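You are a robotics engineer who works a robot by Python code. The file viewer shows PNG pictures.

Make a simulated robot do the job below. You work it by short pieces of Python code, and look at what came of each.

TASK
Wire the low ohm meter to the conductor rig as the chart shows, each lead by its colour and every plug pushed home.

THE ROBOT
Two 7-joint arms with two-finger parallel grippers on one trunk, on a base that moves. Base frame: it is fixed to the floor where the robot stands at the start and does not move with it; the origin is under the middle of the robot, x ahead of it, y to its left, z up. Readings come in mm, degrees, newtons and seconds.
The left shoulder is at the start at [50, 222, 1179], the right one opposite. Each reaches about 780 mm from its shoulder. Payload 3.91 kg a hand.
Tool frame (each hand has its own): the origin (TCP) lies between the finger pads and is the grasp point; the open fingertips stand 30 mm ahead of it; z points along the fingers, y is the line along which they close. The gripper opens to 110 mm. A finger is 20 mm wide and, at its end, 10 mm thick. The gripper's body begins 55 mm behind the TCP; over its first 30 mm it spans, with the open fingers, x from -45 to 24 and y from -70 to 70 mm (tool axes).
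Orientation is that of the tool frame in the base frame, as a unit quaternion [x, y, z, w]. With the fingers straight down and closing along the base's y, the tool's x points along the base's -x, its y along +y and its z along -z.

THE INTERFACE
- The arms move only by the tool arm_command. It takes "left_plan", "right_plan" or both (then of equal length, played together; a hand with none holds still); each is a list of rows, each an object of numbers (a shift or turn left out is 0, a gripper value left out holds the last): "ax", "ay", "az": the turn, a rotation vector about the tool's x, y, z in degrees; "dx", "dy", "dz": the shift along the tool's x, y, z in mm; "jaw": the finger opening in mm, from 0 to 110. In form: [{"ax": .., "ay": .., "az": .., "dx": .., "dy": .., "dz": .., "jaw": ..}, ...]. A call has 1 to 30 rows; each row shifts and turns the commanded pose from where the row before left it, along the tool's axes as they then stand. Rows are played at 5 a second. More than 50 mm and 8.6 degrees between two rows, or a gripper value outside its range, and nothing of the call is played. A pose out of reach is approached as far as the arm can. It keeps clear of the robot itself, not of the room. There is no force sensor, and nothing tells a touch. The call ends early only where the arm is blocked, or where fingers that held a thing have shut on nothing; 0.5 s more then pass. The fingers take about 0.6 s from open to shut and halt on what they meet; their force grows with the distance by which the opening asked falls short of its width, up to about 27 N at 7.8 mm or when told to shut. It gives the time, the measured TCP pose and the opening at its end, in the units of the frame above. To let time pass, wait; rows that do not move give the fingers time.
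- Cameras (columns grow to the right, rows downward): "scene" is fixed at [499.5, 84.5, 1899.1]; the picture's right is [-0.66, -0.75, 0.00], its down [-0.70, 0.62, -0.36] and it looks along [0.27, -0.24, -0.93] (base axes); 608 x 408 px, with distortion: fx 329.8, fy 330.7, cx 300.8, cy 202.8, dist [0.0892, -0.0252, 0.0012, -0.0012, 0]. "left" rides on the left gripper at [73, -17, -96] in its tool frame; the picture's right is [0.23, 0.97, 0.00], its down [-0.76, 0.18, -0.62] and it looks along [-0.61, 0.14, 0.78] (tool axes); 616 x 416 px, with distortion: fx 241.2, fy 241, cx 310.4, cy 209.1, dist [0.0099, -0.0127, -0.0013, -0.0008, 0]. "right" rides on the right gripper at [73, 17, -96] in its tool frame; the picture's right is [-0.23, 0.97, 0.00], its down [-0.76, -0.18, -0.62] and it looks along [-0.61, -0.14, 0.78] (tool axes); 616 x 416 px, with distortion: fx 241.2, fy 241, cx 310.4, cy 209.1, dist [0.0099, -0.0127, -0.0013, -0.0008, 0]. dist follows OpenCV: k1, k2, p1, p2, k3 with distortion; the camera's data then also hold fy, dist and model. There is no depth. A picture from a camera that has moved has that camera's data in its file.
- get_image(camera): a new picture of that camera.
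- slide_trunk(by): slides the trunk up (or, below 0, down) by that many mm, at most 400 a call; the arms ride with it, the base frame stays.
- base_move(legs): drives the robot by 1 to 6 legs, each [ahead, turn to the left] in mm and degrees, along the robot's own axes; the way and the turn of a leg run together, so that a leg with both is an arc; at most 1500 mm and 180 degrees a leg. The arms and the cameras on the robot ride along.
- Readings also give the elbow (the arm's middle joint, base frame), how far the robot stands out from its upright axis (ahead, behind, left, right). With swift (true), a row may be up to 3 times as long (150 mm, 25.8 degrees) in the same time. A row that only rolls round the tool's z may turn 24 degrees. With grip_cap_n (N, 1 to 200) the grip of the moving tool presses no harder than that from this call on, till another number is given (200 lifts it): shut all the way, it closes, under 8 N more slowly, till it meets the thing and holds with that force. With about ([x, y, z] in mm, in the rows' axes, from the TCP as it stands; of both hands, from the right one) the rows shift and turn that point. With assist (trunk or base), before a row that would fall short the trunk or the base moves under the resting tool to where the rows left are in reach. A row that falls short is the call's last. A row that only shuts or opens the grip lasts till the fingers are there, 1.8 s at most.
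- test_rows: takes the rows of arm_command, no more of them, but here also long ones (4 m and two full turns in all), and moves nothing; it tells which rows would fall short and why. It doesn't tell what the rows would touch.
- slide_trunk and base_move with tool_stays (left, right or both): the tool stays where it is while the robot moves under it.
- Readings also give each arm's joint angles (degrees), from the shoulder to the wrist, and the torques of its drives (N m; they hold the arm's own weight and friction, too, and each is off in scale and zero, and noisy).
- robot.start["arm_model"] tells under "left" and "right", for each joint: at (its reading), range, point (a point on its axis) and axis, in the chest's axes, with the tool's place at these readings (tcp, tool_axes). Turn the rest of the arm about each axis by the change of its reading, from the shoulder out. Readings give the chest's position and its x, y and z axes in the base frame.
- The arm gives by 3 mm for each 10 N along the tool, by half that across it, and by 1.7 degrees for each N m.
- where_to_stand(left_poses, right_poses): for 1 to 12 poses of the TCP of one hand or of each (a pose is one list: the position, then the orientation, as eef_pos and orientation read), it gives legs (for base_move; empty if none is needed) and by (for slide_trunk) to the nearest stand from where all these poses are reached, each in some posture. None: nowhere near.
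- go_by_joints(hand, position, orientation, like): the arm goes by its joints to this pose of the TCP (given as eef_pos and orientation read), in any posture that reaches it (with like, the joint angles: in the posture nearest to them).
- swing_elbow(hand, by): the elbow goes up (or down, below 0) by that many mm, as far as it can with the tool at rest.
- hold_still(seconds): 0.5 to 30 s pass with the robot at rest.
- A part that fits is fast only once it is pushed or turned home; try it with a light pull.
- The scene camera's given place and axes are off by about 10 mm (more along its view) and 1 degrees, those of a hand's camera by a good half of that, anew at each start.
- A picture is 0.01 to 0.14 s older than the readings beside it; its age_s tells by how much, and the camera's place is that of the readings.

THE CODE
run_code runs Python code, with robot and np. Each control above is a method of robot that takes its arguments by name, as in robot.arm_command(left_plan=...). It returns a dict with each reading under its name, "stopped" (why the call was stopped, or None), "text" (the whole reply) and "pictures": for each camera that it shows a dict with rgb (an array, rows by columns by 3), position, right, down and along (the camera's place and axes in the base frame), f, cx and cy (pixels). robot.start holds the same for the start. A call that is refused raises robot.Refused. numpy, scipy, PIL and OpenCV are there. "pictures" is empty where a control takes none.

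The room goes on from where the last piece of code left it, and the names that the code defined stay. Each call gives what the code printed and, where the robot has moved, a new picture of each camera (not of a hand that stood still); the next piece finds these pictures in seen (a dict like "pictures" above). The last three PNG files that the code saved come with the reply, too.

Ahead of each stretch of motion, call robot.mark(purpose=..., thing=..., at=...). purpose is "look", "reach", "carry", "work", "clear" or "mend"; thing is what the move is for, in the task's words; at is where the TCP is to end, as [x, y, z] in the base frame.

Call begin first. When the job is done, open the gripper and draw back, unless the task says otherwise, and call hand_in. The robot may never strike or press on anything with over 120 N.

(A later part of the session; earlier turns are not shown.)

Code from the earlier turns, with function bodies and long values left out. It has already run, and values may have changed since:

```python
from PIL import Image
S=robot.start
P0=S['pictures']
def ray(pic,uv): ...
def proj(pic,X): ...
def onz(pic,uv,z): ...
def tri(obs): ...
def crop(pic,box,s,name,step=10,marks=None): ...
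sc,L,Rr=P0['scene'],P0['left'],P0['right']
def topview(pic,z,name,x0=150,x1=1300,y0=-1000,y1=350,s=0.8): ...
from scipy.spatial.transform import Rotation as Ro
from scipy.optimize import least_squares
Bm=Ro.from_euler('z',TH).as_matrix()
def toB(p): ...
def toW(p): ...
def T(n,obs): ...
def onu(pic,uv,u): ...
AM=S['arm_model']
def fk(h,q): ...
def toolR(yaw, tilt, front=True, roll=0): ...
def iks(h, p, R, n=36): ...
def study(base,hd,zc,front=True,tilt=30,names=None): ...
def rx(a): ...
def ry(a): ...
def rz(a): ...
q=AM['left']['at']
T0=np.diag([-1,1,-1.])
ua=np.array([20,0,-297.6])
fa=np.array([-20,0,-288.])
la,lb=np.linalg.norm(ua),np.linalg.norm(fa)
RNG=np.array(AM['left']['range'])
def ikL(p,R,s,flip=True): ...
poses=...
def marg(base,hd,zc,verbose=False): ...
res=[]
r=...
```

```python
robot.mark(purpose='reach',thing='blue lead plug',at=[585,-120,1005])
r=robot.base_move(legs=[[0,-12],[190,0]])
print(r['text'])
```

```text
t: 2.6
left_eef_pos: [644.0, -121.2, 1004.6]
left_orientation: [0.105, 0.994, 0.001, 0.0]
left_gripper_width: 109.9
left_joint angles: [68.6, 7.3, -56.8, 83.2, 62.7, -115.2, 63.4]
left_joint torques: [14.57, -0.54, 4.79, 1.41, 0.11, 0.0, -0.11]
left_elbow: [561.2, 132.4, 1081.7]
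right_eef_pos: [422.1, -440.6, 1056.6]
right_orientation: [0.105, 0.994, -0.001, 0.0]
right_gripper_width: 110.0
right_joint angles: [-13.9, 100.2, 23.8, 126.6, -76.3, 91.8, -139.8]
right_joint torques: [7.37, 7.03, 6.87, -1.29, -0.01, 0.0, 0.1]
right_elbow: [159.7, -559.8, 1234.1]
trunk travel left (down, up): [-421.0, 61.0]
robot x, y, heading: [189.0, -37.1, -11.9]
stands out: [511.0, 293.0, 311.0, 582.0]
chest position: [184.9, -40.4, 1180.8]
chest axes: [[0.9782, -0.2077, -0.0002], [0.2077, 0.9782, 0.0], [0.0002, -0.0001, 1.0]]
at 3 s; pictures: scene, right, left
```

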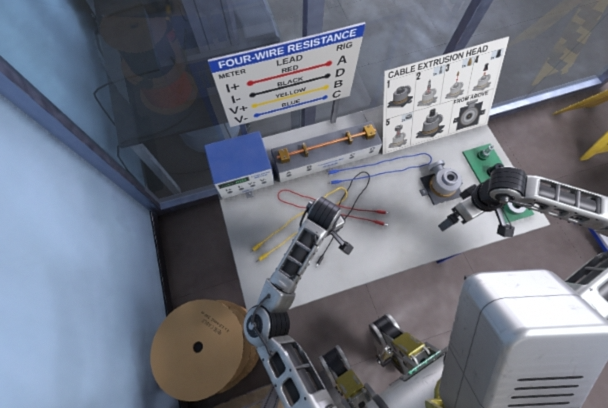

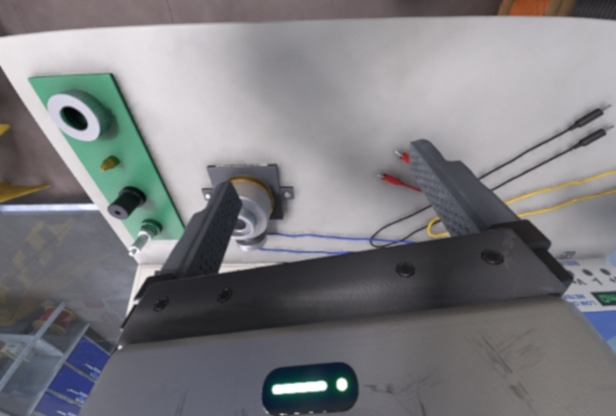

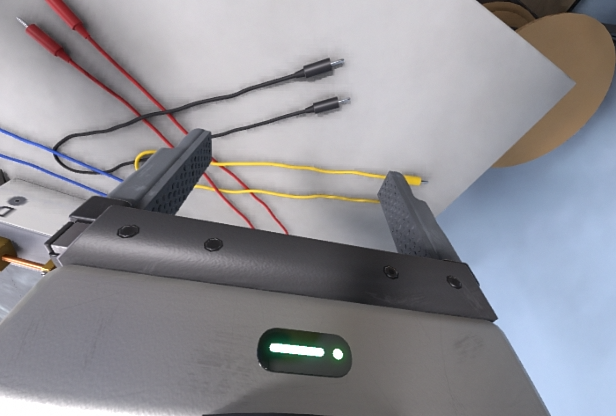

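```python
LOG=[(S,P0)]
LOG.append((r,dict(seen)))
P1=dict(seen)
def moved(pic,x,y,h):
    R=rz(h);q=dict(pic);q['position']=(pic['position']-[x,y,0])@R
    for k in ('right','down','along'): q[k]=pic[k]@R
    return q
print(tri([(sc,(404,374)),(moved(P1['scene'],186,-40,-12),(384,327))]))
crop(P1['scene'],(290,270,490,408),5,'a.png')
crop(P1['left'],(0,110,160,300),5,'b.png')
print({k:v for k,v in P1['left'].items() if k!='rgb'})
```

```text
(array([ 127.93, -111.69,  461.61]), [np.float64(0.30927632798263816), np.float64(0.3092763279827463)])
{'position': array([ 570. , -123.5, 1098.8]), 'right': array([-0.02,  1.  , -0.  ]), 'down': array([0.78, 0.02, 0.62]), 'along': array([ 0.62,  0.01, -0.78]), 'f': 241.2, 'cx': 310.4, 'cy': 209.1, 'fy': 241.0, 'dist': array([ 0.01, -0.01, -0.  , -0.  ,  0.  ]), 'model': 'radial', 'age_s': 0.101}
at 3 s; pictures: a.png, b.png
```

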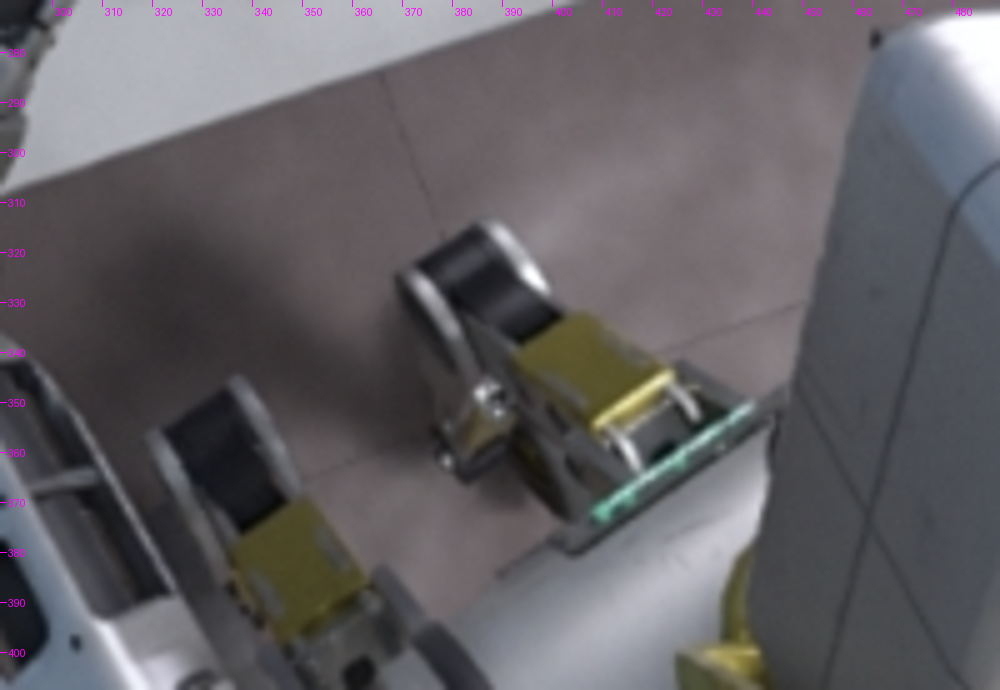

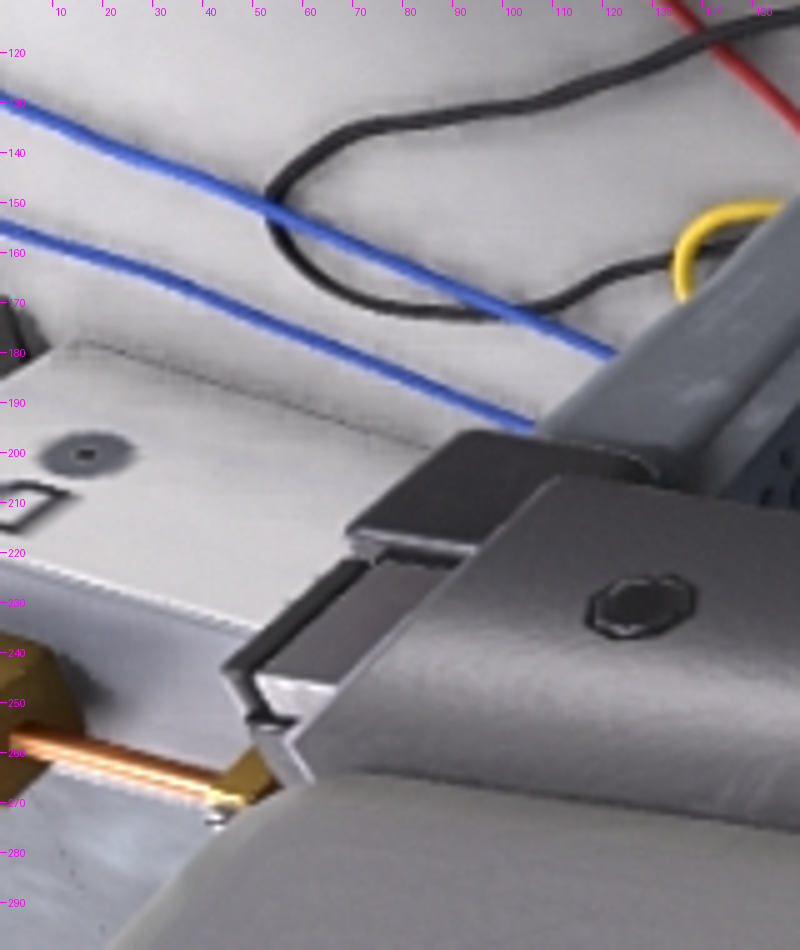

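```python
robot.mark(purpose='reach',thing='blue lead plug',at=[563,-446,1005])
r=robot.base_move(legs=[[95,-40]])
print(r['text'])
```

```text
t: 5.1
left_eef_pos: [563.5, -445.6, 1005.9]
left_orientation: [0.438, 0.899, 0.0, 0.001]
left_gripper_width: 109.9
left_joint angles: [68.5, 7.3, -56.7, 83.3, 62.7, -115.2, 63.4]
left_joint torques: [14.58, -1.64, 4.59, 1.51, 0.07, -0.01, -0.03]
left_elbow: [660.0, -197.6, 1079.9]
right_eef_pos: [188.0, -546.8, 1056.8]
right_orientation: [0.439, 0.899, 0.001, 0.0]
right_gripper_width: 110.0
right_joint angles: [-13.8, 100.0, 23.7, 126.7, -76.4, 91.9, -139.8]
right_joint torques: [6.5, 7.73, 6.78, -1.34, -0.04, 0.08, 0.11]
right_elbow: [-89.3, -471.4, 1233.7]
trunk travel left (down, up): [-421.0, 61.0]
robot x, y, heading: [262.5, -87.1, -51.8]
stands out: [511.0, 293.0, 311.0, 582.0]
chest position: [264.9, -88.1, 1178.5]
chest axes: [[0.6164, -0.7874, 0.0], [0.7874, 0.6164, 0.0001], [-0.0001, 0.0, 1.0]]
at 5 s; pictures: scene, right, left
```

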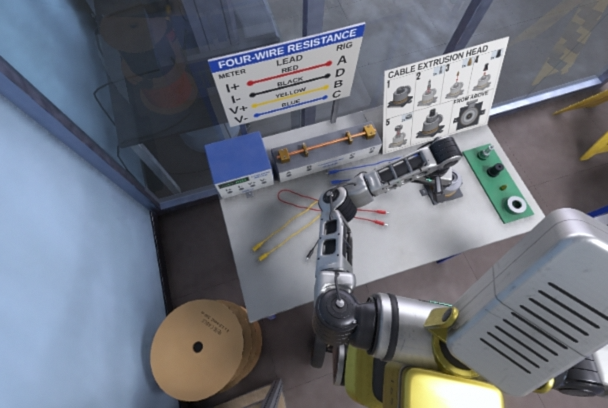

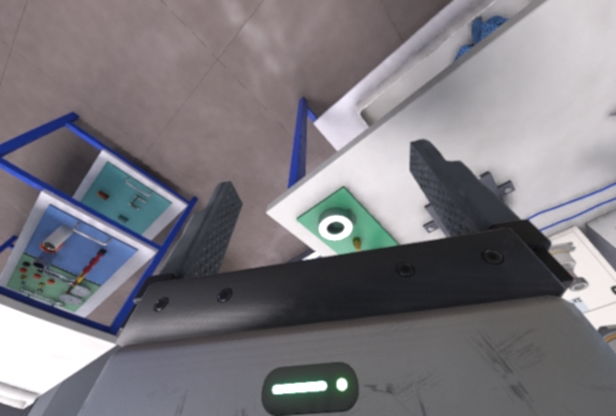

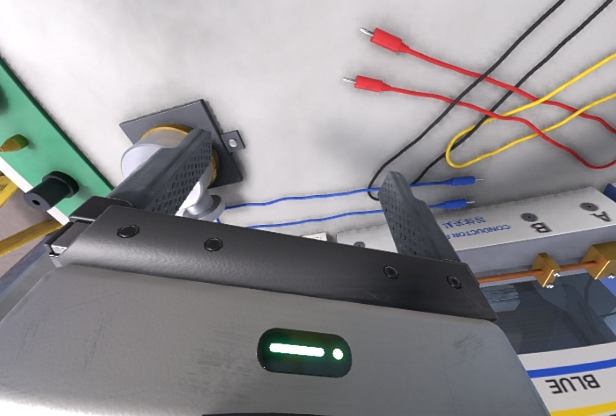

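```python
LOG.append((r,dict(seen)));P2=dict(seen)
def tiles(items,name,half=16,s=10,cols=3):
    ims=[]
    for pic,(u,v),*m in items:
        u=int(round(u));v=int(round(v));crop(pic,(u-half,v-half,u+half,v+half),s,'/tmp/_t.bmp',step=5,marks=m[0] if m else None);ims.append(Image.open('/tmp/_t.bmp').copy())
    w=2*half*s+4;rows=-(-len(ims)//cols);M=Image.new('RGB',(w*cols,w*rows))
    for i,im in enumerate(ims): M.paste(im,(w*(i%cols),w*(i//cols)))
    M.save(name)
L1,L2=P1['left'],P2['left']
tiles([(L1,(335,65)),(L1,(340,102)),(L1,(27,25)),(L1,(573,82)),(L,(380,217)),(L1,(420,181)),(L2,(372,35)),(L2,(355,81)),(L2,(233,141))],'a.png')
tiles([(L2,(470,181)),(L2,(460,204)),(L2,(529,217)),(L2,(590,207)),(L2,(358,243)),(L1,(17,200)),(L2,(590,187)),(L2,(335,235)),(L1,(17,180))],'b.png')
tiles([(L,(190,160)),(L,(140,185)),(L,(405,200)),(L,(430,240))],'c.png',half=40,s=6,cols=2)
```

```text
at 5 s; pictures: a.png, b.png, c.png
```

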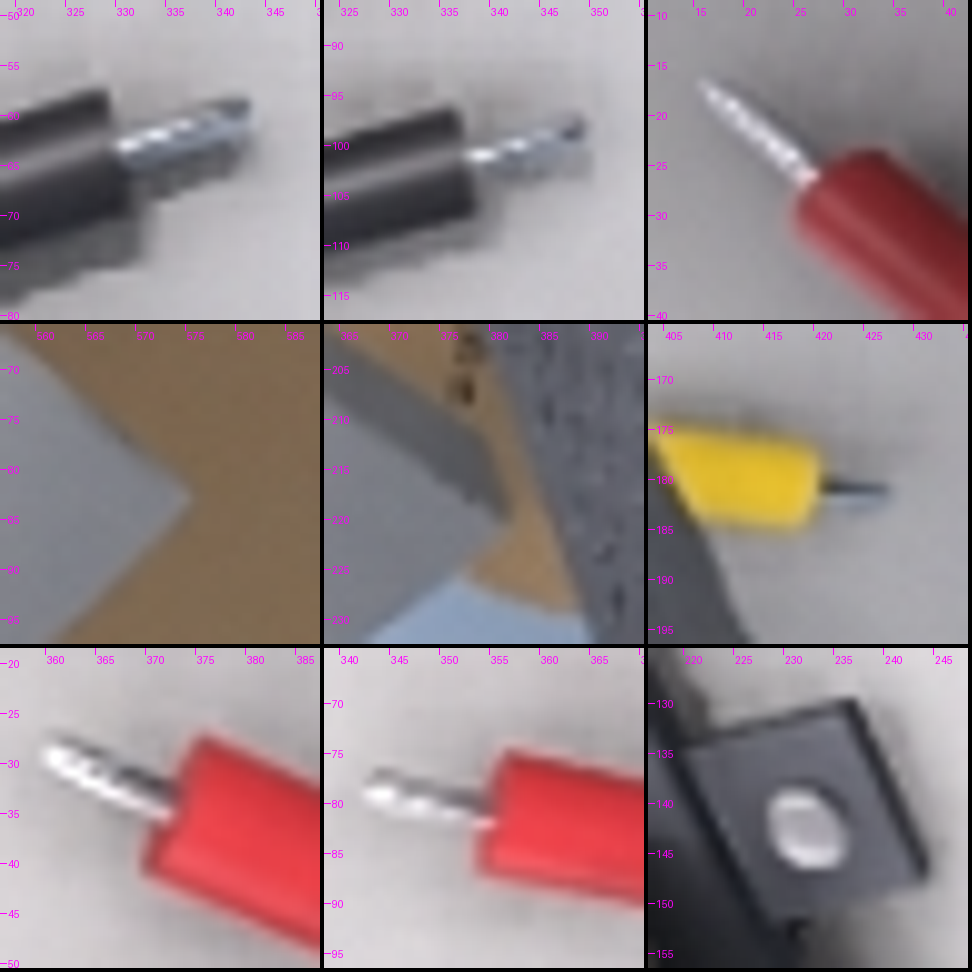

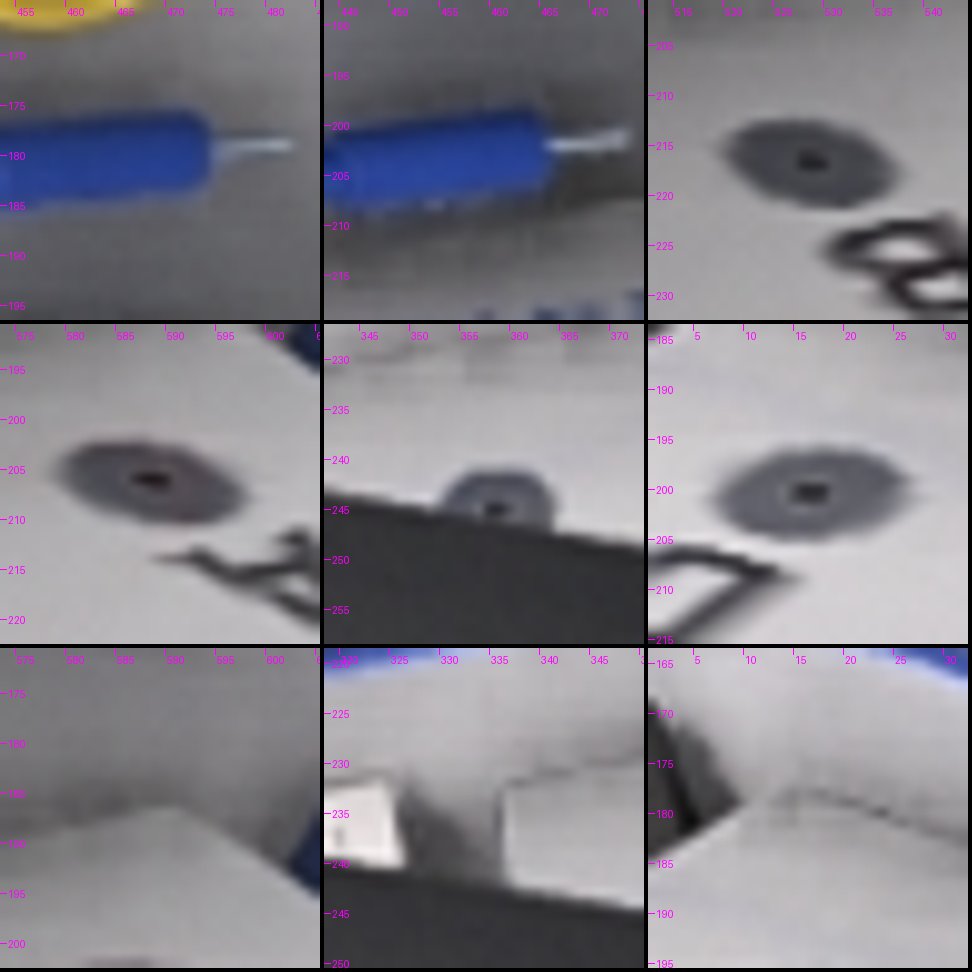

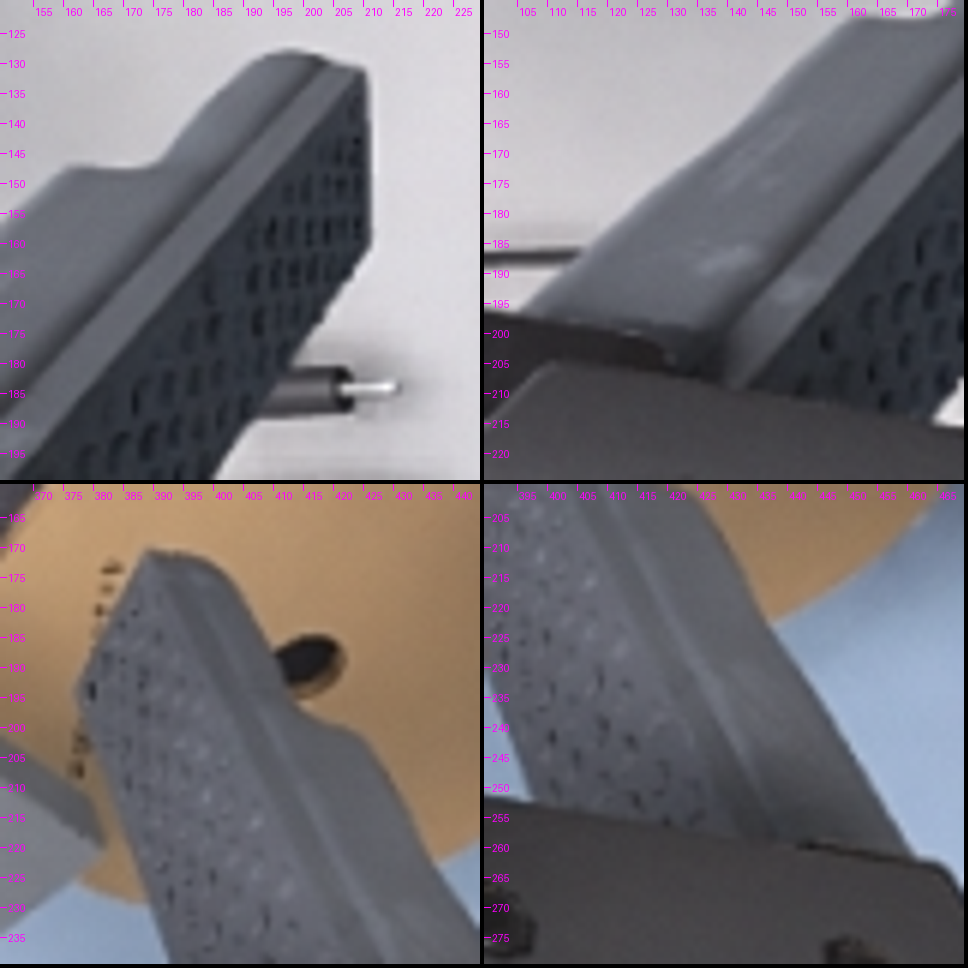

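```python
def pose(r,h='left'):
    return toB(r[h+'_eef_pos']),Bm.T@Ro.from_quat(r[h+'_orientation']).as_matrix()
def campose(pic):
    R=Bm.T@np.array([pic['right'],pic['down'],pic['along']]).T
    return toB(pic['position']),Ro.from_matrix(R).as_matrix()
for rr,pp in LOG:
    p,R=pose(rr);c,C=campose(pp['left']);print((c-p)@R,np.round(R.T@C,4).T.tolist())
al=np.array([-73,17,96.-1.5]);al/=np.linalg.norm(al)
al=np.array([-0.606,0.1425,0.7826]);al/=np.linalg.norm(al);rt=np.array([al[1],-al[0],0]);rt/=np.linalg.norm(rt)
C0=np.c_[rt,np.cross(al,rt),al];c0=np.array([73,-17,95.6*-1])
def pj(Y):
    Y=np.atleast_2d(Y);x=Y[:,0]/Y[:,2];y=Y[:,1]/Y[:,2];r2=x*x+y*y;k=1+0.0099*r2-0.0127*r2*r2;p1,p2=-0.0013,-0.0008
    return np.c_[(x*k+2*p1*x*y+p2*(r2+2*x*x))*241.2+310.4,(y*k+p1*(r2+2*y*y)+2*p2*x*y)*241+209.1]
def unpj(uv):
    o,d=ray(dict(L,position=np.zeros(3),right=np.eye(3)[0],down=np.eye(3)[1],along=np.eye(3)[2]),uv);return d
FR=[]
def addframe(rr,pic,**k):
    p,R=pose(rr);c,C=campose(pic);R2=C@C0.T;Rm=Ro.from_matrix([R,R2]).mean().as_matrix();p2=c-Rm@c0
    FR.append(dict(p=(p+p2)/2,R=Rm,p1=p,p2=p2,R1=R,R2=R2,pic=pic,r=rr,**k));return len(FR)-1
for rr,pp in LOG: addframe(rr,pp['left'])
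OBS=[(0,'k2t',(216,183.9)),(0,'k1t',(224,205.4)),(0,'k2f',(206.8,184.4)),(0,'k1f',(215.2,205.4)),(1,'k2t',(343.5,60.3)),(1,'k1t',(349.8,99.2)),(1,'k2f',(330.5,63.6)),(1,'k1f',(337.8,101.5)),
(1,'r1t',(16,16.8)),(2,'r1t',(342.8,78.3)),(2,'r1f',(355.3,80.8)),(1,'r1f',(29.5,27.3)),(0,'corner',(381.8,220.3)),(1,'corner',(576,83)),(1,'D',(16.6,200.3)),(2,'D',(358.6,244.9)),(1,'rigbr',(13.8,177)),(2,'rigbr',(335.3,232.4))]
TOBS=[((10,-55,30),(210.7,130.5)),((-10,-55,30),(211.3,160.3)),((10,55,30),(388.8,170)),((-10,55,30),(376.8,194.5))]
PT={};CAM=np.zeros(6)
def cam(i,cm=None,d=None):
    cm=CAM if cm is None else cm;f=FR[i];d=f.get('d',np.zeros(6)) if d is None else d
    R=Ro.from_rotvec(np.radians(d[3:])).as_matrix()@f['R'];p=f['p']+d[:3]
    return p+R@(c0+cm[:3]),R@C0@Ro.from_rotvec(np.radians(cm[3:])).as_matrix()
def camT(cm=None):
    cm=CAM if cm is None else cm
    return c0+cm[:3],C0@Ro.from_rotvec(np.radians(cm[3:])).as_matrix()
def P(i,X): c,C=cam(i);return pj((np.atleast_2d(X)-c)@C)
def PTool(X): c,C=camT();return pj((np.atleast_2d(X)-c)@C)
def hit(i,uv,ax,val):
    c,C=cam(i) if i is not None else camT();d=C@unpj(uv);return c+d*(val-c[ax])/d[ax]
def ba(extra=None,verbose=True,ft=0.7):
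    global CAM
    names=sorted({o[1] for o in OBS if sum(q[1]==o[1] for q in OBS)>1});fr=sorted({o[0] for o in OBS})
    ob=[o for o in OBS if o[1] in names]
    for n in names:
        if n not in PT:
            A=np.zeros((3,3));b=np.zeros(3)
            for i,m,uv in ob:
                if m==n: c,C=cam(i);d=C@unpj(uv);M=np.eye(3)-np.outer(d,d);A+=M;b+=M@c
            PT[n]=np.linalg.solve(A,b)
    def f(x,parts=False):
        cm=x[:6];D=dict(zip(fr,x[6:6+6*len(fr)].reshape(-1,6)));X=dict(zip(names,x[6+6*len(fr):].reshape(-1,3)))
        cs={i:cam(i,cm,D[i]) for i in fr}
        e=pj(np.array([(X[n]-cs[i][0])@cs[i][1] for i,n,uv in ob]))-np.array([o[2] for o in ob])
        c,C=camT(cm);et=pj((np.array([t[0] for t in TOBS])-c)@C)-np.array([t[1] for t in TOBS])
        if parts: return e,et,D,X
        out=[e.ravel()/.35,et.ravel()/ft,cm[:3]/5,cm[3:]/.6]+[np.r_[D[i][:3]/FR[i].get('sp',.6),D[i][3:]/.08] for i in fr]
        if extra: out.append(np.array(extra(X),float))
        return np.concatenate(out)
    s=least_squares(f,np.r_[CAM,np.concatenate([FR[i].get('d',np.zeros(6)) for i in fr]),np.concatenate([PT[n] for n in names])])
    e,et,D,X=f(s.x,True);CAM=s.x[:6];PT.update(X);sd=np.sqrt(np.diag(np.linalg.inv(s.jac.T@s.jac)))
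    for i in fr: FR[i]['d']=D[i]
    if verbose:
        print('cam',CAM,'+-',sd[:6],'rms',e.std().round(2),'cost',round(2*s.cost,1),'dof',len(s.fun)-len(s.x));print('tool res',et.round(1).tolist())
        for k,n in enumerate(names): print(n,X[n],sd[6+6*len(fr)+3*k:][:3])
        for o,q in zip(ob,e):
            if np.abs(q).max()>.8: print('  big',o,q)
ba()
```

```text
[ 72.   -16.71 -95.33] [[0.2267, 0.974, 0.0011], [-0.7622, 0.1781, -0.6224], [-0.6064, 0.1403, 0.7827]]
[ 71.91 -17.52 -94.22] [[0.2293, 0.9733, 0.002], [-0.7611, 0.1806, -0.623], [-0.6068, 0.1414, 0.7822]]
[ 72.2  -18.07 -94.25] [[0.2271, 0.9739, 0.0016], [-0.7633, 0.179, -0.6208], [-0.6049, 0.1397, 0.784]]
cam [ 1.    6.62 -9.77 -0.54 -0.34 -0.33] +- [0.82 0.55 0.69 0.31 0.17 0.11] rms 0.1 cost 12.1 dof 17
tool res [[-0.1, -0.4], [0.1, 0.5], [0.3, -0.2], [-0.3, 0.2]]
D [ 914.85 -153.67  854.05] [2.14 1.17 1.76]
corner [495.6  413.62 815.54] [1.42 1.84 1.93]
k1f [625.48 184.17 822.49] [1.23 0.85 2.13]
k1t [617.68 195.01 822.21] [1.22 0.88 2.08]
k2f [596.61 159.36 822.69] [1.12 0.78 1.97]
k2t [588.43 169.78 822.17] [1.12 0.79 1.92]
r1f [ 692.58 -123.05  820.4 ] [1.25 0.85 1.68]
r1t [ 687.34 -135.47  820.14] [1.24 0.87 1.73]
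rigbr [ 916.94 -188.15  815.45] [2.49 1.37 1.98]
at 5 s; pictures: none, as the robot has not moved
```

```python
for n,uv in dict(b2t=(483,179.3),b2f=(474.3,179.8),b1t=(473.5,201.5),b1f=(464,202.3)).items(): print(n,hit(2,uv,2,821.5))
print('rig bl',hit(2,(590.5,186.3),2,815.5),hit(2,(473,207.7),2,815.5))
for n,uv in dict(B=(529,216.7),A=(588.6,206.1)).items(): print(n,hit(2,uv,2,854))
for uv in [(193,129.5),(186,136),(176,146.5),(160,147.5),(137,169),(122,181),(106,196),(402,173),(413,195),(424,200.5),(438,222),(460,260)]: print(uv,hit(None,uv,0,9))
crop(L2,(405,165,495,220),12,'a.png',step=5)
crop(L1,(285,50,360,125),12,'b.png',step=5)
crop(L2,(100,90,420,250),4,'c.png',step=20)
for uv in [(385,190),(300,198),(240,205),(380,211),(300,221),(260,225)]: print(uv,hit(2,uv,2,817))
print('head',hit(2,(242,180),2,825),hit(2,(203,99),2,825),hit(2,(244,147),2,820))
```

```text
b2t [860.35  31.48 821.5 ]
b2f [858.2  19.9 821.5]
b1t [898.73  24.79 821.5 ]
b1f [896.8   11.29 821.5 ]
rig bl [917.8  192.33 815.5 ] [917.22  29.63 815.5 ]
B [916.09  84.22 854.  ]
A [916.02 159.28 854.  ]
(193, 129.5) [  9.   -63.93  27.91]
(186, 136) [  9.   -64.06  18.59]
(176, 146.5) [  9.   -63.74   5.72]
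(160, 147.5) [  9.   -69.31   1.74]
(137, 169) [  9.   -68.87 -18.47]
(122, 181) [  9.   -69.32 -27.77]
(106, 196) [  9.   -69.07 -37.41]
(402, 173) [ 9.   64.93 31.64]
(413, 195) [ 9.   64.05  6.89]
(424, 200.5) [ 9.   69.57  3.41]
(438, 222) [  9.    70.36 -14.38]
(460, 260) [  9.    69.97 -38.66]
(385, 190) [ 848.02 -100.72  817.  ]
(300, 198) [ 831.   -225.71  817.  ]
(240, 205) [ 820.95 -319.56  817.  ]
(380, 211) [ 886.69 -110.91  817.  ]
(300, 221) [ 875.86 -238.82  817.  ]
(260, 225) [ 868.05 -305.65  817.  ]
head [ 775.59 -293.14  825.  ] [ 667.29 -289.88  825.  ] [ 733.01 -271.78  820.  ]
at 5 s; pictures: a.png, b.png, c.png
```

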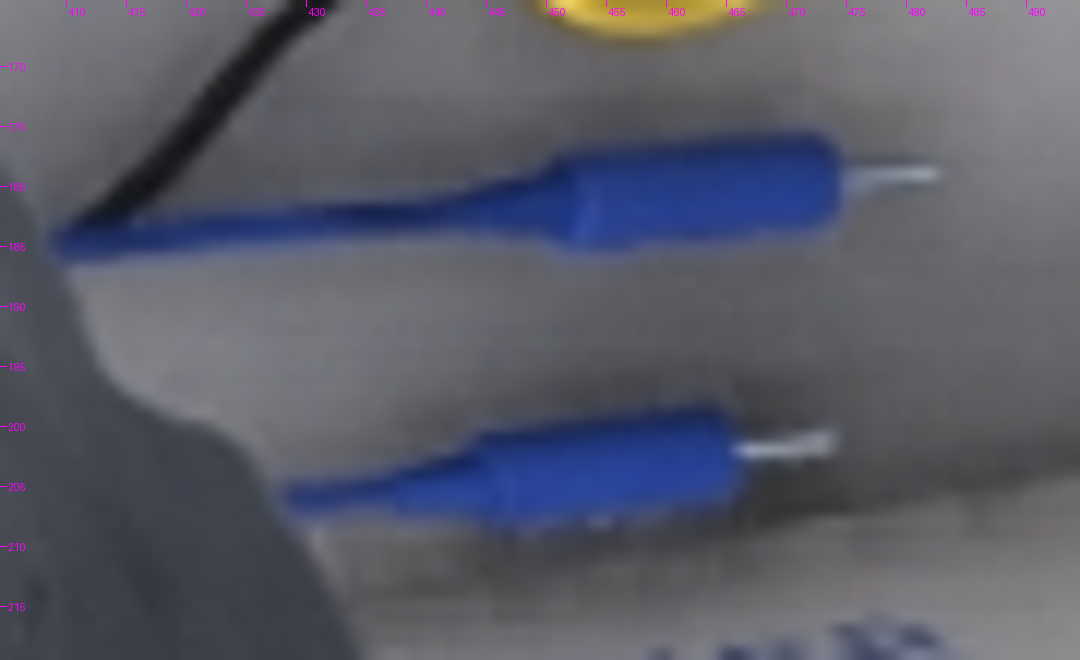

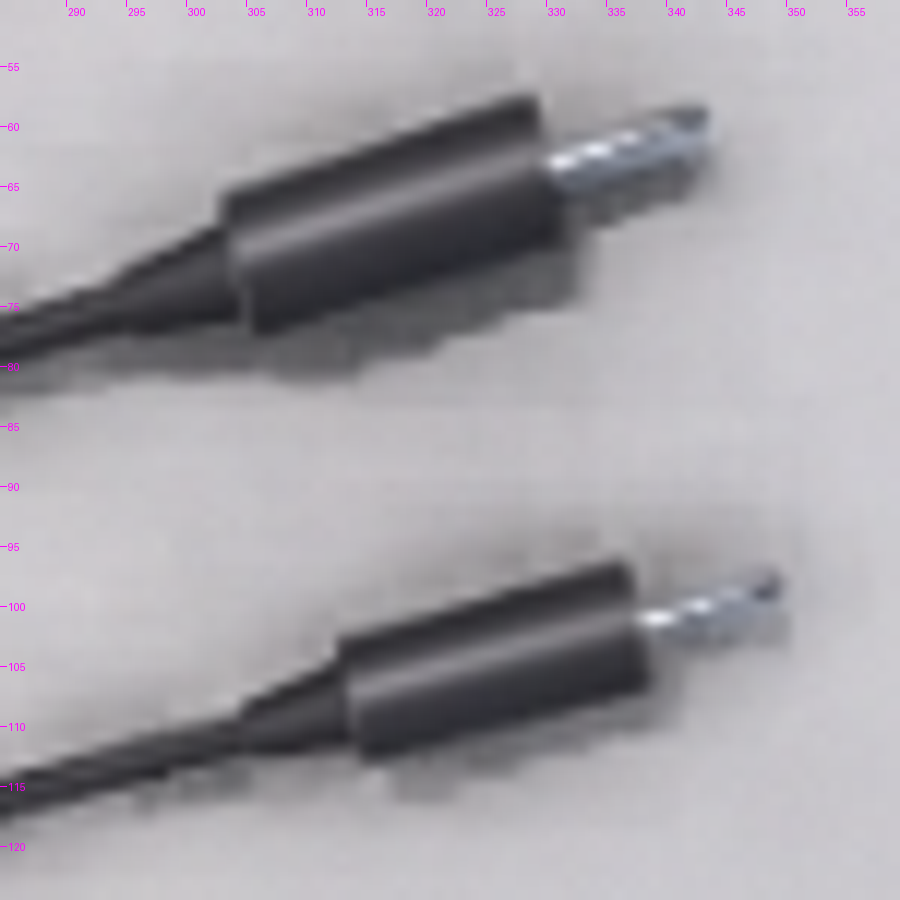

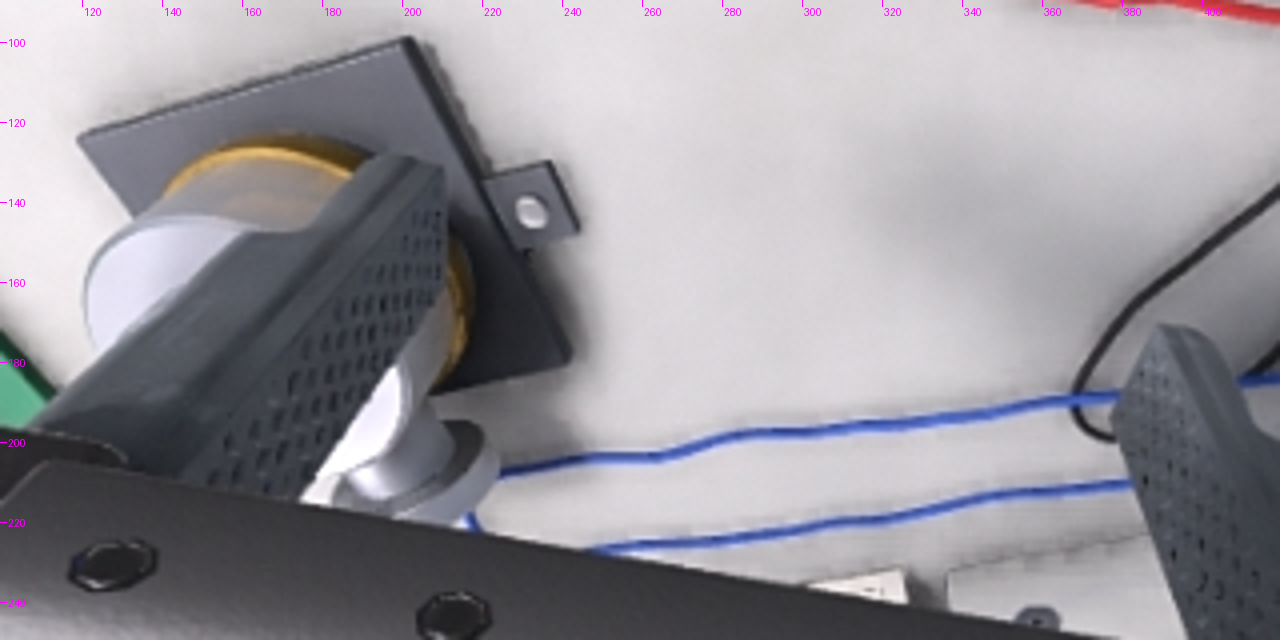

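```python
from scipy.interpolate import BSpline
KT=np.array([-10,0,30.])
def wp2pose(w):
    R=toolR(w[3],w[4],True,w[5] if len(w)>5 else 0);return np.array(w[:3],float)-R@KT,R
def pose2wp(p,R,yaw0=0):
    a=Ro.from_matrix(R@np.diag([1,-1,-1.])).as_euler('ZXY',degrees=True)
    return np.r_[p+R@KT,(a[0]-yaw0+180)%360-180+yaw0,-a[2],a[1]]
CMD=[FR[2]['p'].copy(),FR[2]['R'].copy()];JAW=110
def plan(wps,v=36,w=7.5,jaw=None,jaw_span=(0,.7),ramp=2.5,start=None,nmin=1):
    p,R=start or CMD
    wps=[np.r_[x,np.zeros(6-len(x))] for x in wps]
    W=np.array([pose2wp(p,R,wps[0][3])]+wps);k=min(2,len(W)-1)
    sp=BSpline(np.r_[[0]*k,np.linspace(0,1,len(W)-k+1),[1]*k],W,k)
    ts=np.linspace(0,1,300);ps=[wp2pose(x) for x in sp(ts)]
    c=np.r_[0,np.cumsum([max(np.linalg.norm(b[0]-a[0])/v,np.degrees(Ro.from_matrix(a[1].T@b[1]).magnitude())/w,1e-9) for a,b in zip(ps,ps[1:])])]
    n=nmin
    while True:
        i=np.arange(n);vel=np.minimum(1,np.minimum(i+1,n-i)/ramp)
        if vel.sum()>=c[-1]: break
        n+=1
    tt=np.interp(np.cumsum(vel)/vel.sum()*c[-1],c,ts);rows=[];lastj=JAW
    for j,x in enumerate(sp(tt)):
        q,Q=wp2pose(x);d=(q-p)@R;a=np.degrees(Ro.from_matrix(R.T@Q).as_rotvec())
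        row=dict(zip(('dx','dy','dz','ax','ay','az'),map(float,np.r_[d,a])))
        if jaw is not None:
            jj=JAW+(jaw-JAW)*float(np.clip(((j+1)/n-jaw_span[0])/(jaw_span[1]-jaw_span[0]),0,1))
            if abs(jj-jaw)<3.5: jj=jaw
            if abs(jj-lastj)>=3.5 or (jj==jaw and lastj!=jaw): row['jaw']=float(jj);lastj=jj
        rows.append(row);p,R=q,Q
    return rows,[p,R]
def play(rows,end,**kw):
    global CMD,JAW,r
    r=robot.arm_command(left_plan=rows,**kw);CMD=end
    for x in rows: JAW=x.get('jaw',JAW)
    pic=r['pictures'].get('left') or robot.get_image(camera='left')['pictures']['left']
    i=addframe(r,pic,cmd=[end[0].copy(),end[1].copy()]);f=FR[i];c=pose2wp(*CMD)
    print('frame',i,'rows',len(rows),'stopped',r['stopped'],'jaw',r['left_gripper_width'],'t',r['t'])
    print(' cmd',c,'\n eef-cmd',pose2wp(f['p1'],f['R1'],c[3])-c,'\n cam-cmd',pose2wp(f['p2'],f['R2'],c[3])-c)
    print(' q',r['left_joint angles'],'elbow',toB(r['left_elbow']).round(),'\n tq',r['left_joint torques'])
    if r['stopped']: print(r['text'])
    return i
def move(wps,**k): return play(*plan(wps,**k))
print(pose2wp(*CMD))
def dirv(y): return np.array([np.cos(np.radians(y)),np.sin(np.radians(y)),0])
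ZT=815.5
g=np.array([858.2,19.0,ZT+1.2])-22*dirv(79)
pre=g+[0,0,40]-12*dirv(79)
rows,end=plan([[800,-70,950,90,25],[*pre,79,30]],jaw=32)
print(len(rows),robot.test_rows(left_plan=rows)['text'])
```

```text
[ 704.91 -183.31  975.19  152.     -0.05    0.01]
13 every row is in reach
at 5 s; pictures: scene
```

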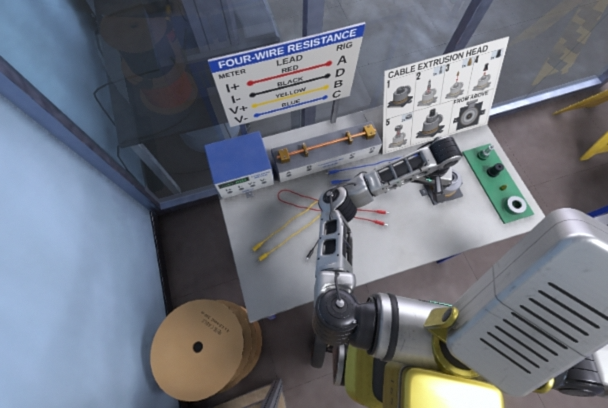

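```python
def mark(purpose,thing,w): robot.mark(purpose=purpose,thing=thing,at=[float(round(x,1)) for x in toW(wp2pose(w)[0])])
mark('reach','blue lead plug',[*g,79,30])
i=play(rows,end)
```

```text
frame 3 rows 13 stopped None jaw 32.0 t 8.2
 cmd [851.71 -14.38 856.7   79.    30.     0.  ] 
 eef-cmd [ 0.13  1.81  0.54 -0.05  0.18  0.25] 
 cam-cmd [-0.28  1.45 -1.77 -0.04  0.06  0.22]
 q [81.8, 19.3, -102.0, 59.4, 75.2, -99.3, -31.4] elbow [ 712.  139. 1133.] 
 tq [16.57, 0.84, 4.33, 0.14, -0.35, -0.42, -0.02]
at 8 s; pictures: scene, left
```

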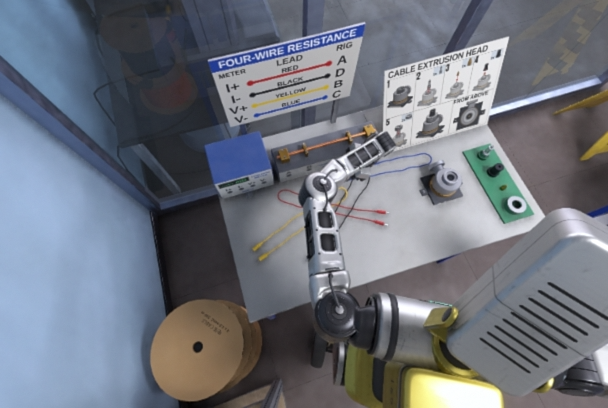

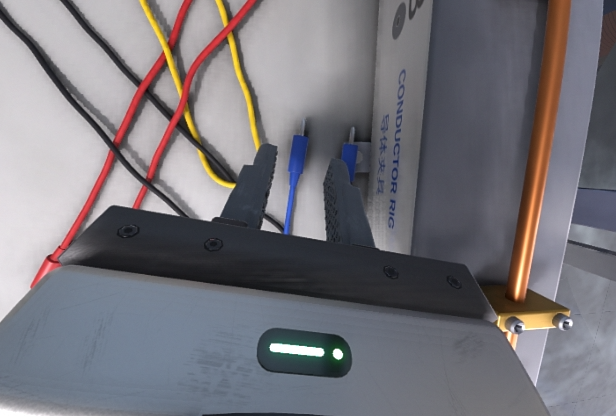

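```python
L3=FR[3]['pic']
crop(L3,(250,105,380,205),9,'a.png',step=5,marks=np.r_[PTool([(10,16,30),(-10,16,30),(10,-16,30),(-10,-16,30)]),P(3,[[858.2,19,821.5],[860.4,31.5,821.5],[896.8,11.3,821.5],[898.7,24.8,821.5]])])
tiles([(L3,(398,20),P(3,[916,84.2,854])),(L3,(42,275),P(3,[PT['r1f']]))],'b.png',half=20,s=12,cols=2)
```

```text
at 8 s; pictures: a.png, b.png
```

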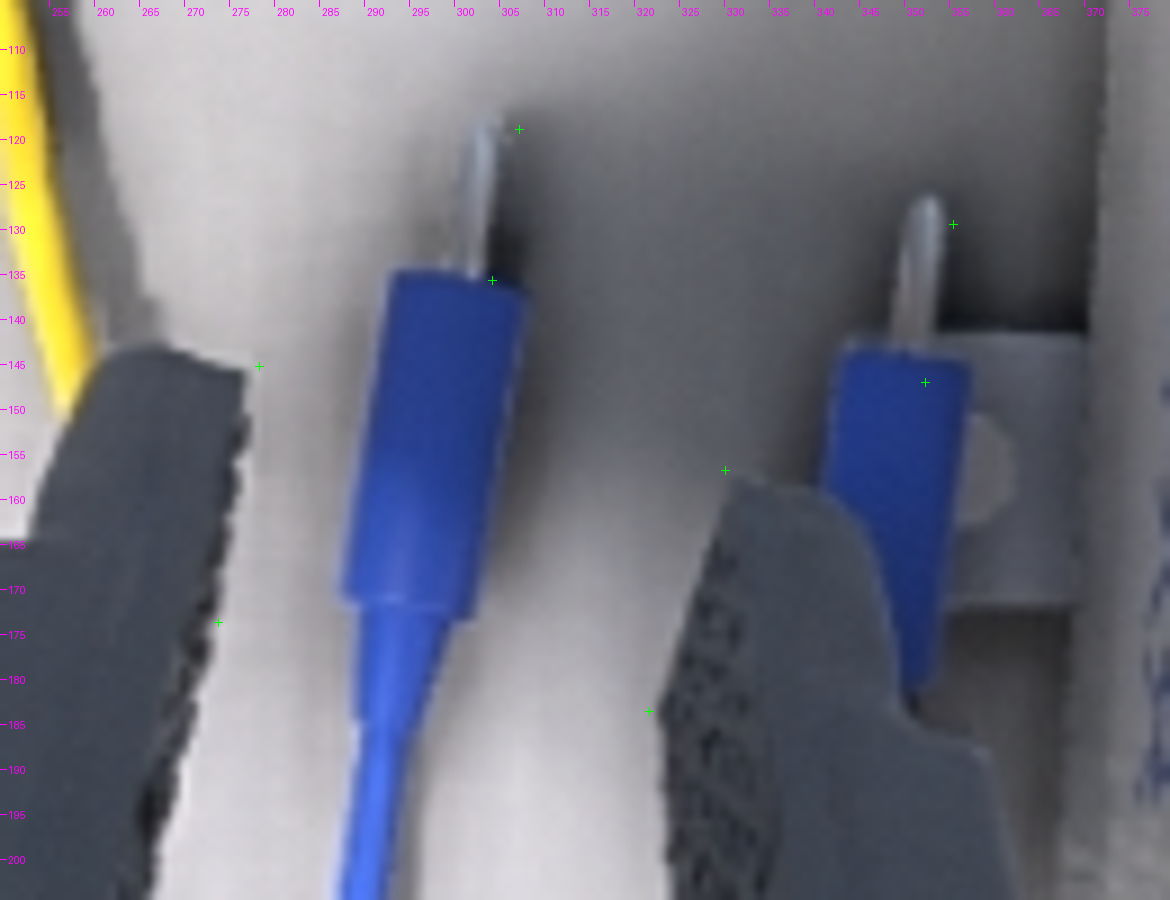

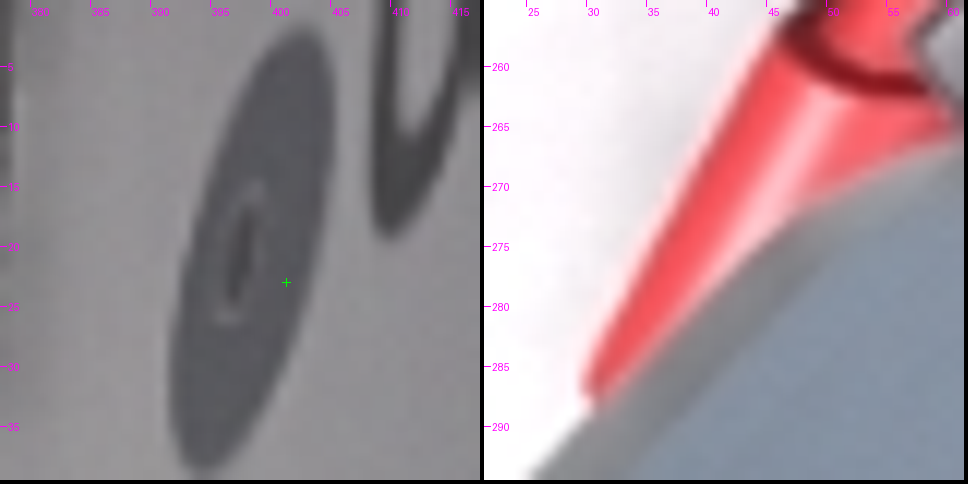

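```python
OBS+=[(2,'b2t',(483,179.3)),(2,'b2f',(473.3,179.8)),(2,'b1t',(474,201.5)),(2,'b1f',(464.8,202.2)),(2,'B',(529,216.7)),
(3,'b2t',(303.3,116.7)),(3,'b2f',(300.7,135.6)),(3,'b1t',(352.7,126)),(3,'b1f',(350.2,143.9)),(3,'B',(398.3,20.3))]
TOBS=[((1,-1,55),(210.7,130.5)),((-1,-1,55),(211.3,160.3)),((1,1,55),(388.8,170)),((-1,1,55),(376.8,194.5)),((1,-1,16),(277.2,145.6)),((1,1,16),(330.8,157.2)),((-1,1,16),(322.4,183.3))]
FG=np.array([0,10,30.])
def ba(extra=None,verbose=True,ft=0.5,show=None):
    global CAM,FG
    names=sorted({o[1] for o in OBS if sum(q[1]==o[1] for q in OBS)>1});fr=sorted({o[0] for o in OBS})
    ob=[o for o in OBS if o[1] in names]
    for n in names:
        if n not in PT:
            A=np.zeros((3,3));b=np.zeros(3)
            for i,m,uv in ob:
                if m==n: c,C=cam(i);d=C@unpj(uv);M=np.eye(3)-np.outer(d,d);A+=M;b+=M@c
            PT[n]=np.linalg.solve(A,b)
    TO=np.array([t[0] for t in TOBS],float)
    def f(x,parts=False):
        cm=x[:6];fg=x[6:9];D=dict(zip(fr,x[9:9+6*len(fr)].reshape(-1,6)));X=dict(zip(names,x[9+6*len(fr):].reshape(-1,3)))
        cs={i:cam(i,cm,D[i]) for i in fr}
        e=pj(np.array([(X[n]-cs[i][0])@cs[i][1] for i,n,uv in ob]))-np.array([o[2] for o in ob])
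        c,C=camT(cm);et=pj((np.c_[TO[:,0]*fg[1],TO[:,1]*(TO[:,2]+fg[0]),np.full(len(TO),fg[2])]-c)@C)-np.array([t[1] for t in TOBS])
        if parts: return e,et,D,X
        out=[e.ravel()/.35,et.ravel()/ft,cm[:3]/6,cm[3:]/.6,(fg-[0,10,30])/[1,.5,1]]+[np.r_[D[i][:3]/FR[i].get('sp',.7),D[i][3:]/.08] for i in fr]
        if extra: out.append(np.array(extra(X),float))
        return np.concatenate(out)
    s=least_squares(f,np.r_[CAM,FG,np.concatenate([FR[i].get('d',np.zeros(6)) for i in fr]),np.concatenate([PT[n] for n in names])])
    e,et,D,X=f(s.x,True);CAM=s.x[:6];FG=s.x[6:9];PT.update(X);sd=np.sqrt(np.diag(np.linalg.inv(s.jac.T@s.jac)))
    for i in fr: FR[i]['d']=D[i]
    if verbose:
        print('cam',CAM,'+-',sd[:6],'fg',FG,sd[6:9],'rms',e.std().round(2),'cost',round(2*s.cost,1),'dof',len(s.fun)-len(s.x));print('tool res',np.abs(et).max().round(1))
        for k,n in enumerate(names):
            if show is None or n in show: print(n,X[n],sd[9+6*len(fr)+3*k:][:3])
        for o,q in zip(ob,e):
            if np.abs(q).max()>.8: print('  big',o,q)
        for i in fr[-4:]: print('d',i,D[i])
def ex(X):
    zt=X['rigbr'][2]
    return [(X[n][2]-zt-6)/.4 for n in ('k1f','k2f','r1f','b2f','k1t','k2t','r1t','b2t')]+[(X['corner'][2]-zt)/.5,(X['B'][2]-X['D'][2])/.1]
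ba();ba(ex)
print(pose2wp(FR[3]['p']+FR[3]['d'][:3],FR[3]['R']))
z=PT['b2f'][2];print(np.linalg.norm(hit(3,(290.1,152),2,z)-hit(3,(305.2,154.3),2,z)),np.linalg.norm(hit(3,(300.7,135.6),2,z)-hit(3,(294.8,172.3),2,z)),hit(3,(294.8,172.3),2,z))
```

```text
cam [  1.58   6.28 -11.71  -0.41  -0.22  -0.33] +- [0.82 0.47 1.19 0.26 0.15 0.11] fg [ 0.72  9.85 30.01] [0.25 0.14 0.95] rms 0.13 cost 16.7 dof 28
tool res 0.2
B [913.9   85.16 856.35] [1.64 1.96 2.89]
D [ 912.4  -152.33  856.3 ] [1.99 0.87 2.16]
b1f [894.96  13.4  823.78] [1.06 0.96 2.44]
b1t [896.56  26.92 823.72] [1.1  1.07 2.52]
b2f [855.39  18.68 824.79] [0.8  0.95 2.19]
b2t [857.49  32.34 824.62] [0.82 1.04 2.25]
corner [493.91 412.9  817.84] [1.13 1.87 2.24]
k1f [624.14 183.91 823.97] [1.13 0.86 2.51]
k1t [616.31 194.74 823.73] [1.1  0.89 2.46]
k2f [595.27 159.04 824.29] [0.98 0.79 2.37]
k2t [587.06 169.45 823.82] [0.96 0.8  2.33]
r1f [ 690.94 -122.09  823.38] [1.06 0.67 1.96]
r1t [ 685.75 -134.48  823.12] [1.06 0.7  1.99]
rigbr [ 914.33 -186.57  817.94] [2.24 1.03 2.35]
d 0 [ 0.03  0.16  0.24  0.02 -0.   -0.01]
d 1 [-0.23 -0.2  -0.05 -0.04 -0.02  0.01]
d 2 [ 0.02  0.36 -0.11  0.02  0.01  0.02]
d 3 [ 0.18 -0.32 -0.08 -0.01 -0.   -0.01]
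cam [  1.31   6.35 -11.81  -0.29  -0.23  -0.32] +- [0.67 0.35 1.18 0.17 0.11 0.1 ] fg [ 0.73  9.84 30.09] [0.25 0.14 0.93] rms 0.14 cost 17.8 dof 38
tool res 0.2
B [914.1   85.51 855.97] [1.01 1.13 1.69]
D [ 912.03 -152.42  855.97] [1.21 0.85 1.69]
b1f [895.15  13.7  823.04] [0.9  0.81 1.85]
b1t [896.77  27.26 822.96] [0.92 0.86 1.89]
b2f [855.5   19.03 823.91] [0.74 0.76 1.51]
b2t [857.59  32.71 823.87] [0.75 0.78 1.52]
corner [493.59 412.51 817.86] [0.96 1.37 1.52]
k1f [623.81 183.66 823.84] [0.77 0.67 1.53]
k1t [615.92 194.45 823.81] [0.77 0.69 1.53]
k2f [595.03 158.82 823.89] [0.7  0.62 1.53]
k2t [586.72 169.21 823.82] [0.71 0.63 1.52]
r1f [ 690.48 -122.02  823.84] [0.67 0.61 1.5 ]
r1t [ 685.27 -134.32  823.75] [0.67 0.63 1.5 ]
rigbr [ 913.66 -186.53  817.84] [1.23 0.91 1.48]
d 0 [ 0.06  0.16  0.35  0.02 -0.01 -0.01]
d 1 [-0.21 -0.3  -0.08 -0.05 -0.01  0.02]
d 2 [-0.07  0.35 -0.03  0.03  0.01  0.01]
d 3 [ 0.22 -0.21 -0.24 -0.01 -0.   -0.01]
[851.85 -12.96 855.85  78.95  30.12   0.24]
11.892396855802312 28.433750796226672 [851.06  -9.22 823.91]
at 8 s; pictures: none, as the robot has not moved
```

```python
def est(i):
    f=FR[i];d=f.get('d',np.zeros(6));return [f['p']+d[:3],Ro.from_rotvec(np.radians(d[3:])).as_matrix()@f['R']]
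print('yellow',hit(3,(256,142),2,820),hit(3,(236,186),2,823))
CMD=est(3);ZT=817.9
g=np.array([855.5,19.0,ZT+1.4])-22*dirv(81.2)
i=move([[*(g+[0,0,14]),81.2,30],[*g,81.2,30]],v=14,jaw=22,jaw_span=(0,.3))
crop(FR[i]['pic'],(260,100,350,205),9,'a.png',step=5,marks=P(i,[PT[n] for n in ('b2f','b2t','b1f','b1t')]))
```

```text
yellow [821.12  13.62 820.  ] [805.31 -20.36 823.  ]
frame 4 rows 5 stopped None jaw 22.0 t 9.6
 cmd [852.13  -2.74 819.3   81.2   30.     0.  ] 
 eef-cmd [-0.99 -0.16  0.63  0.21  0.08 -0.09] 
 cam-cmd [-0.82 -1.81 -0.07  0.1   0.05  0.01]
 q [77.8, 19.0, -102.3, 56.4, 73.6, -96.1, -29.9] elbow [ 713.  140. 1112.] 
 tq [16.29, 0.07, 3.94, 0.12, -0.23, -0.43, -0.06]
at 10 s; pictures: scene, left, a.png
```

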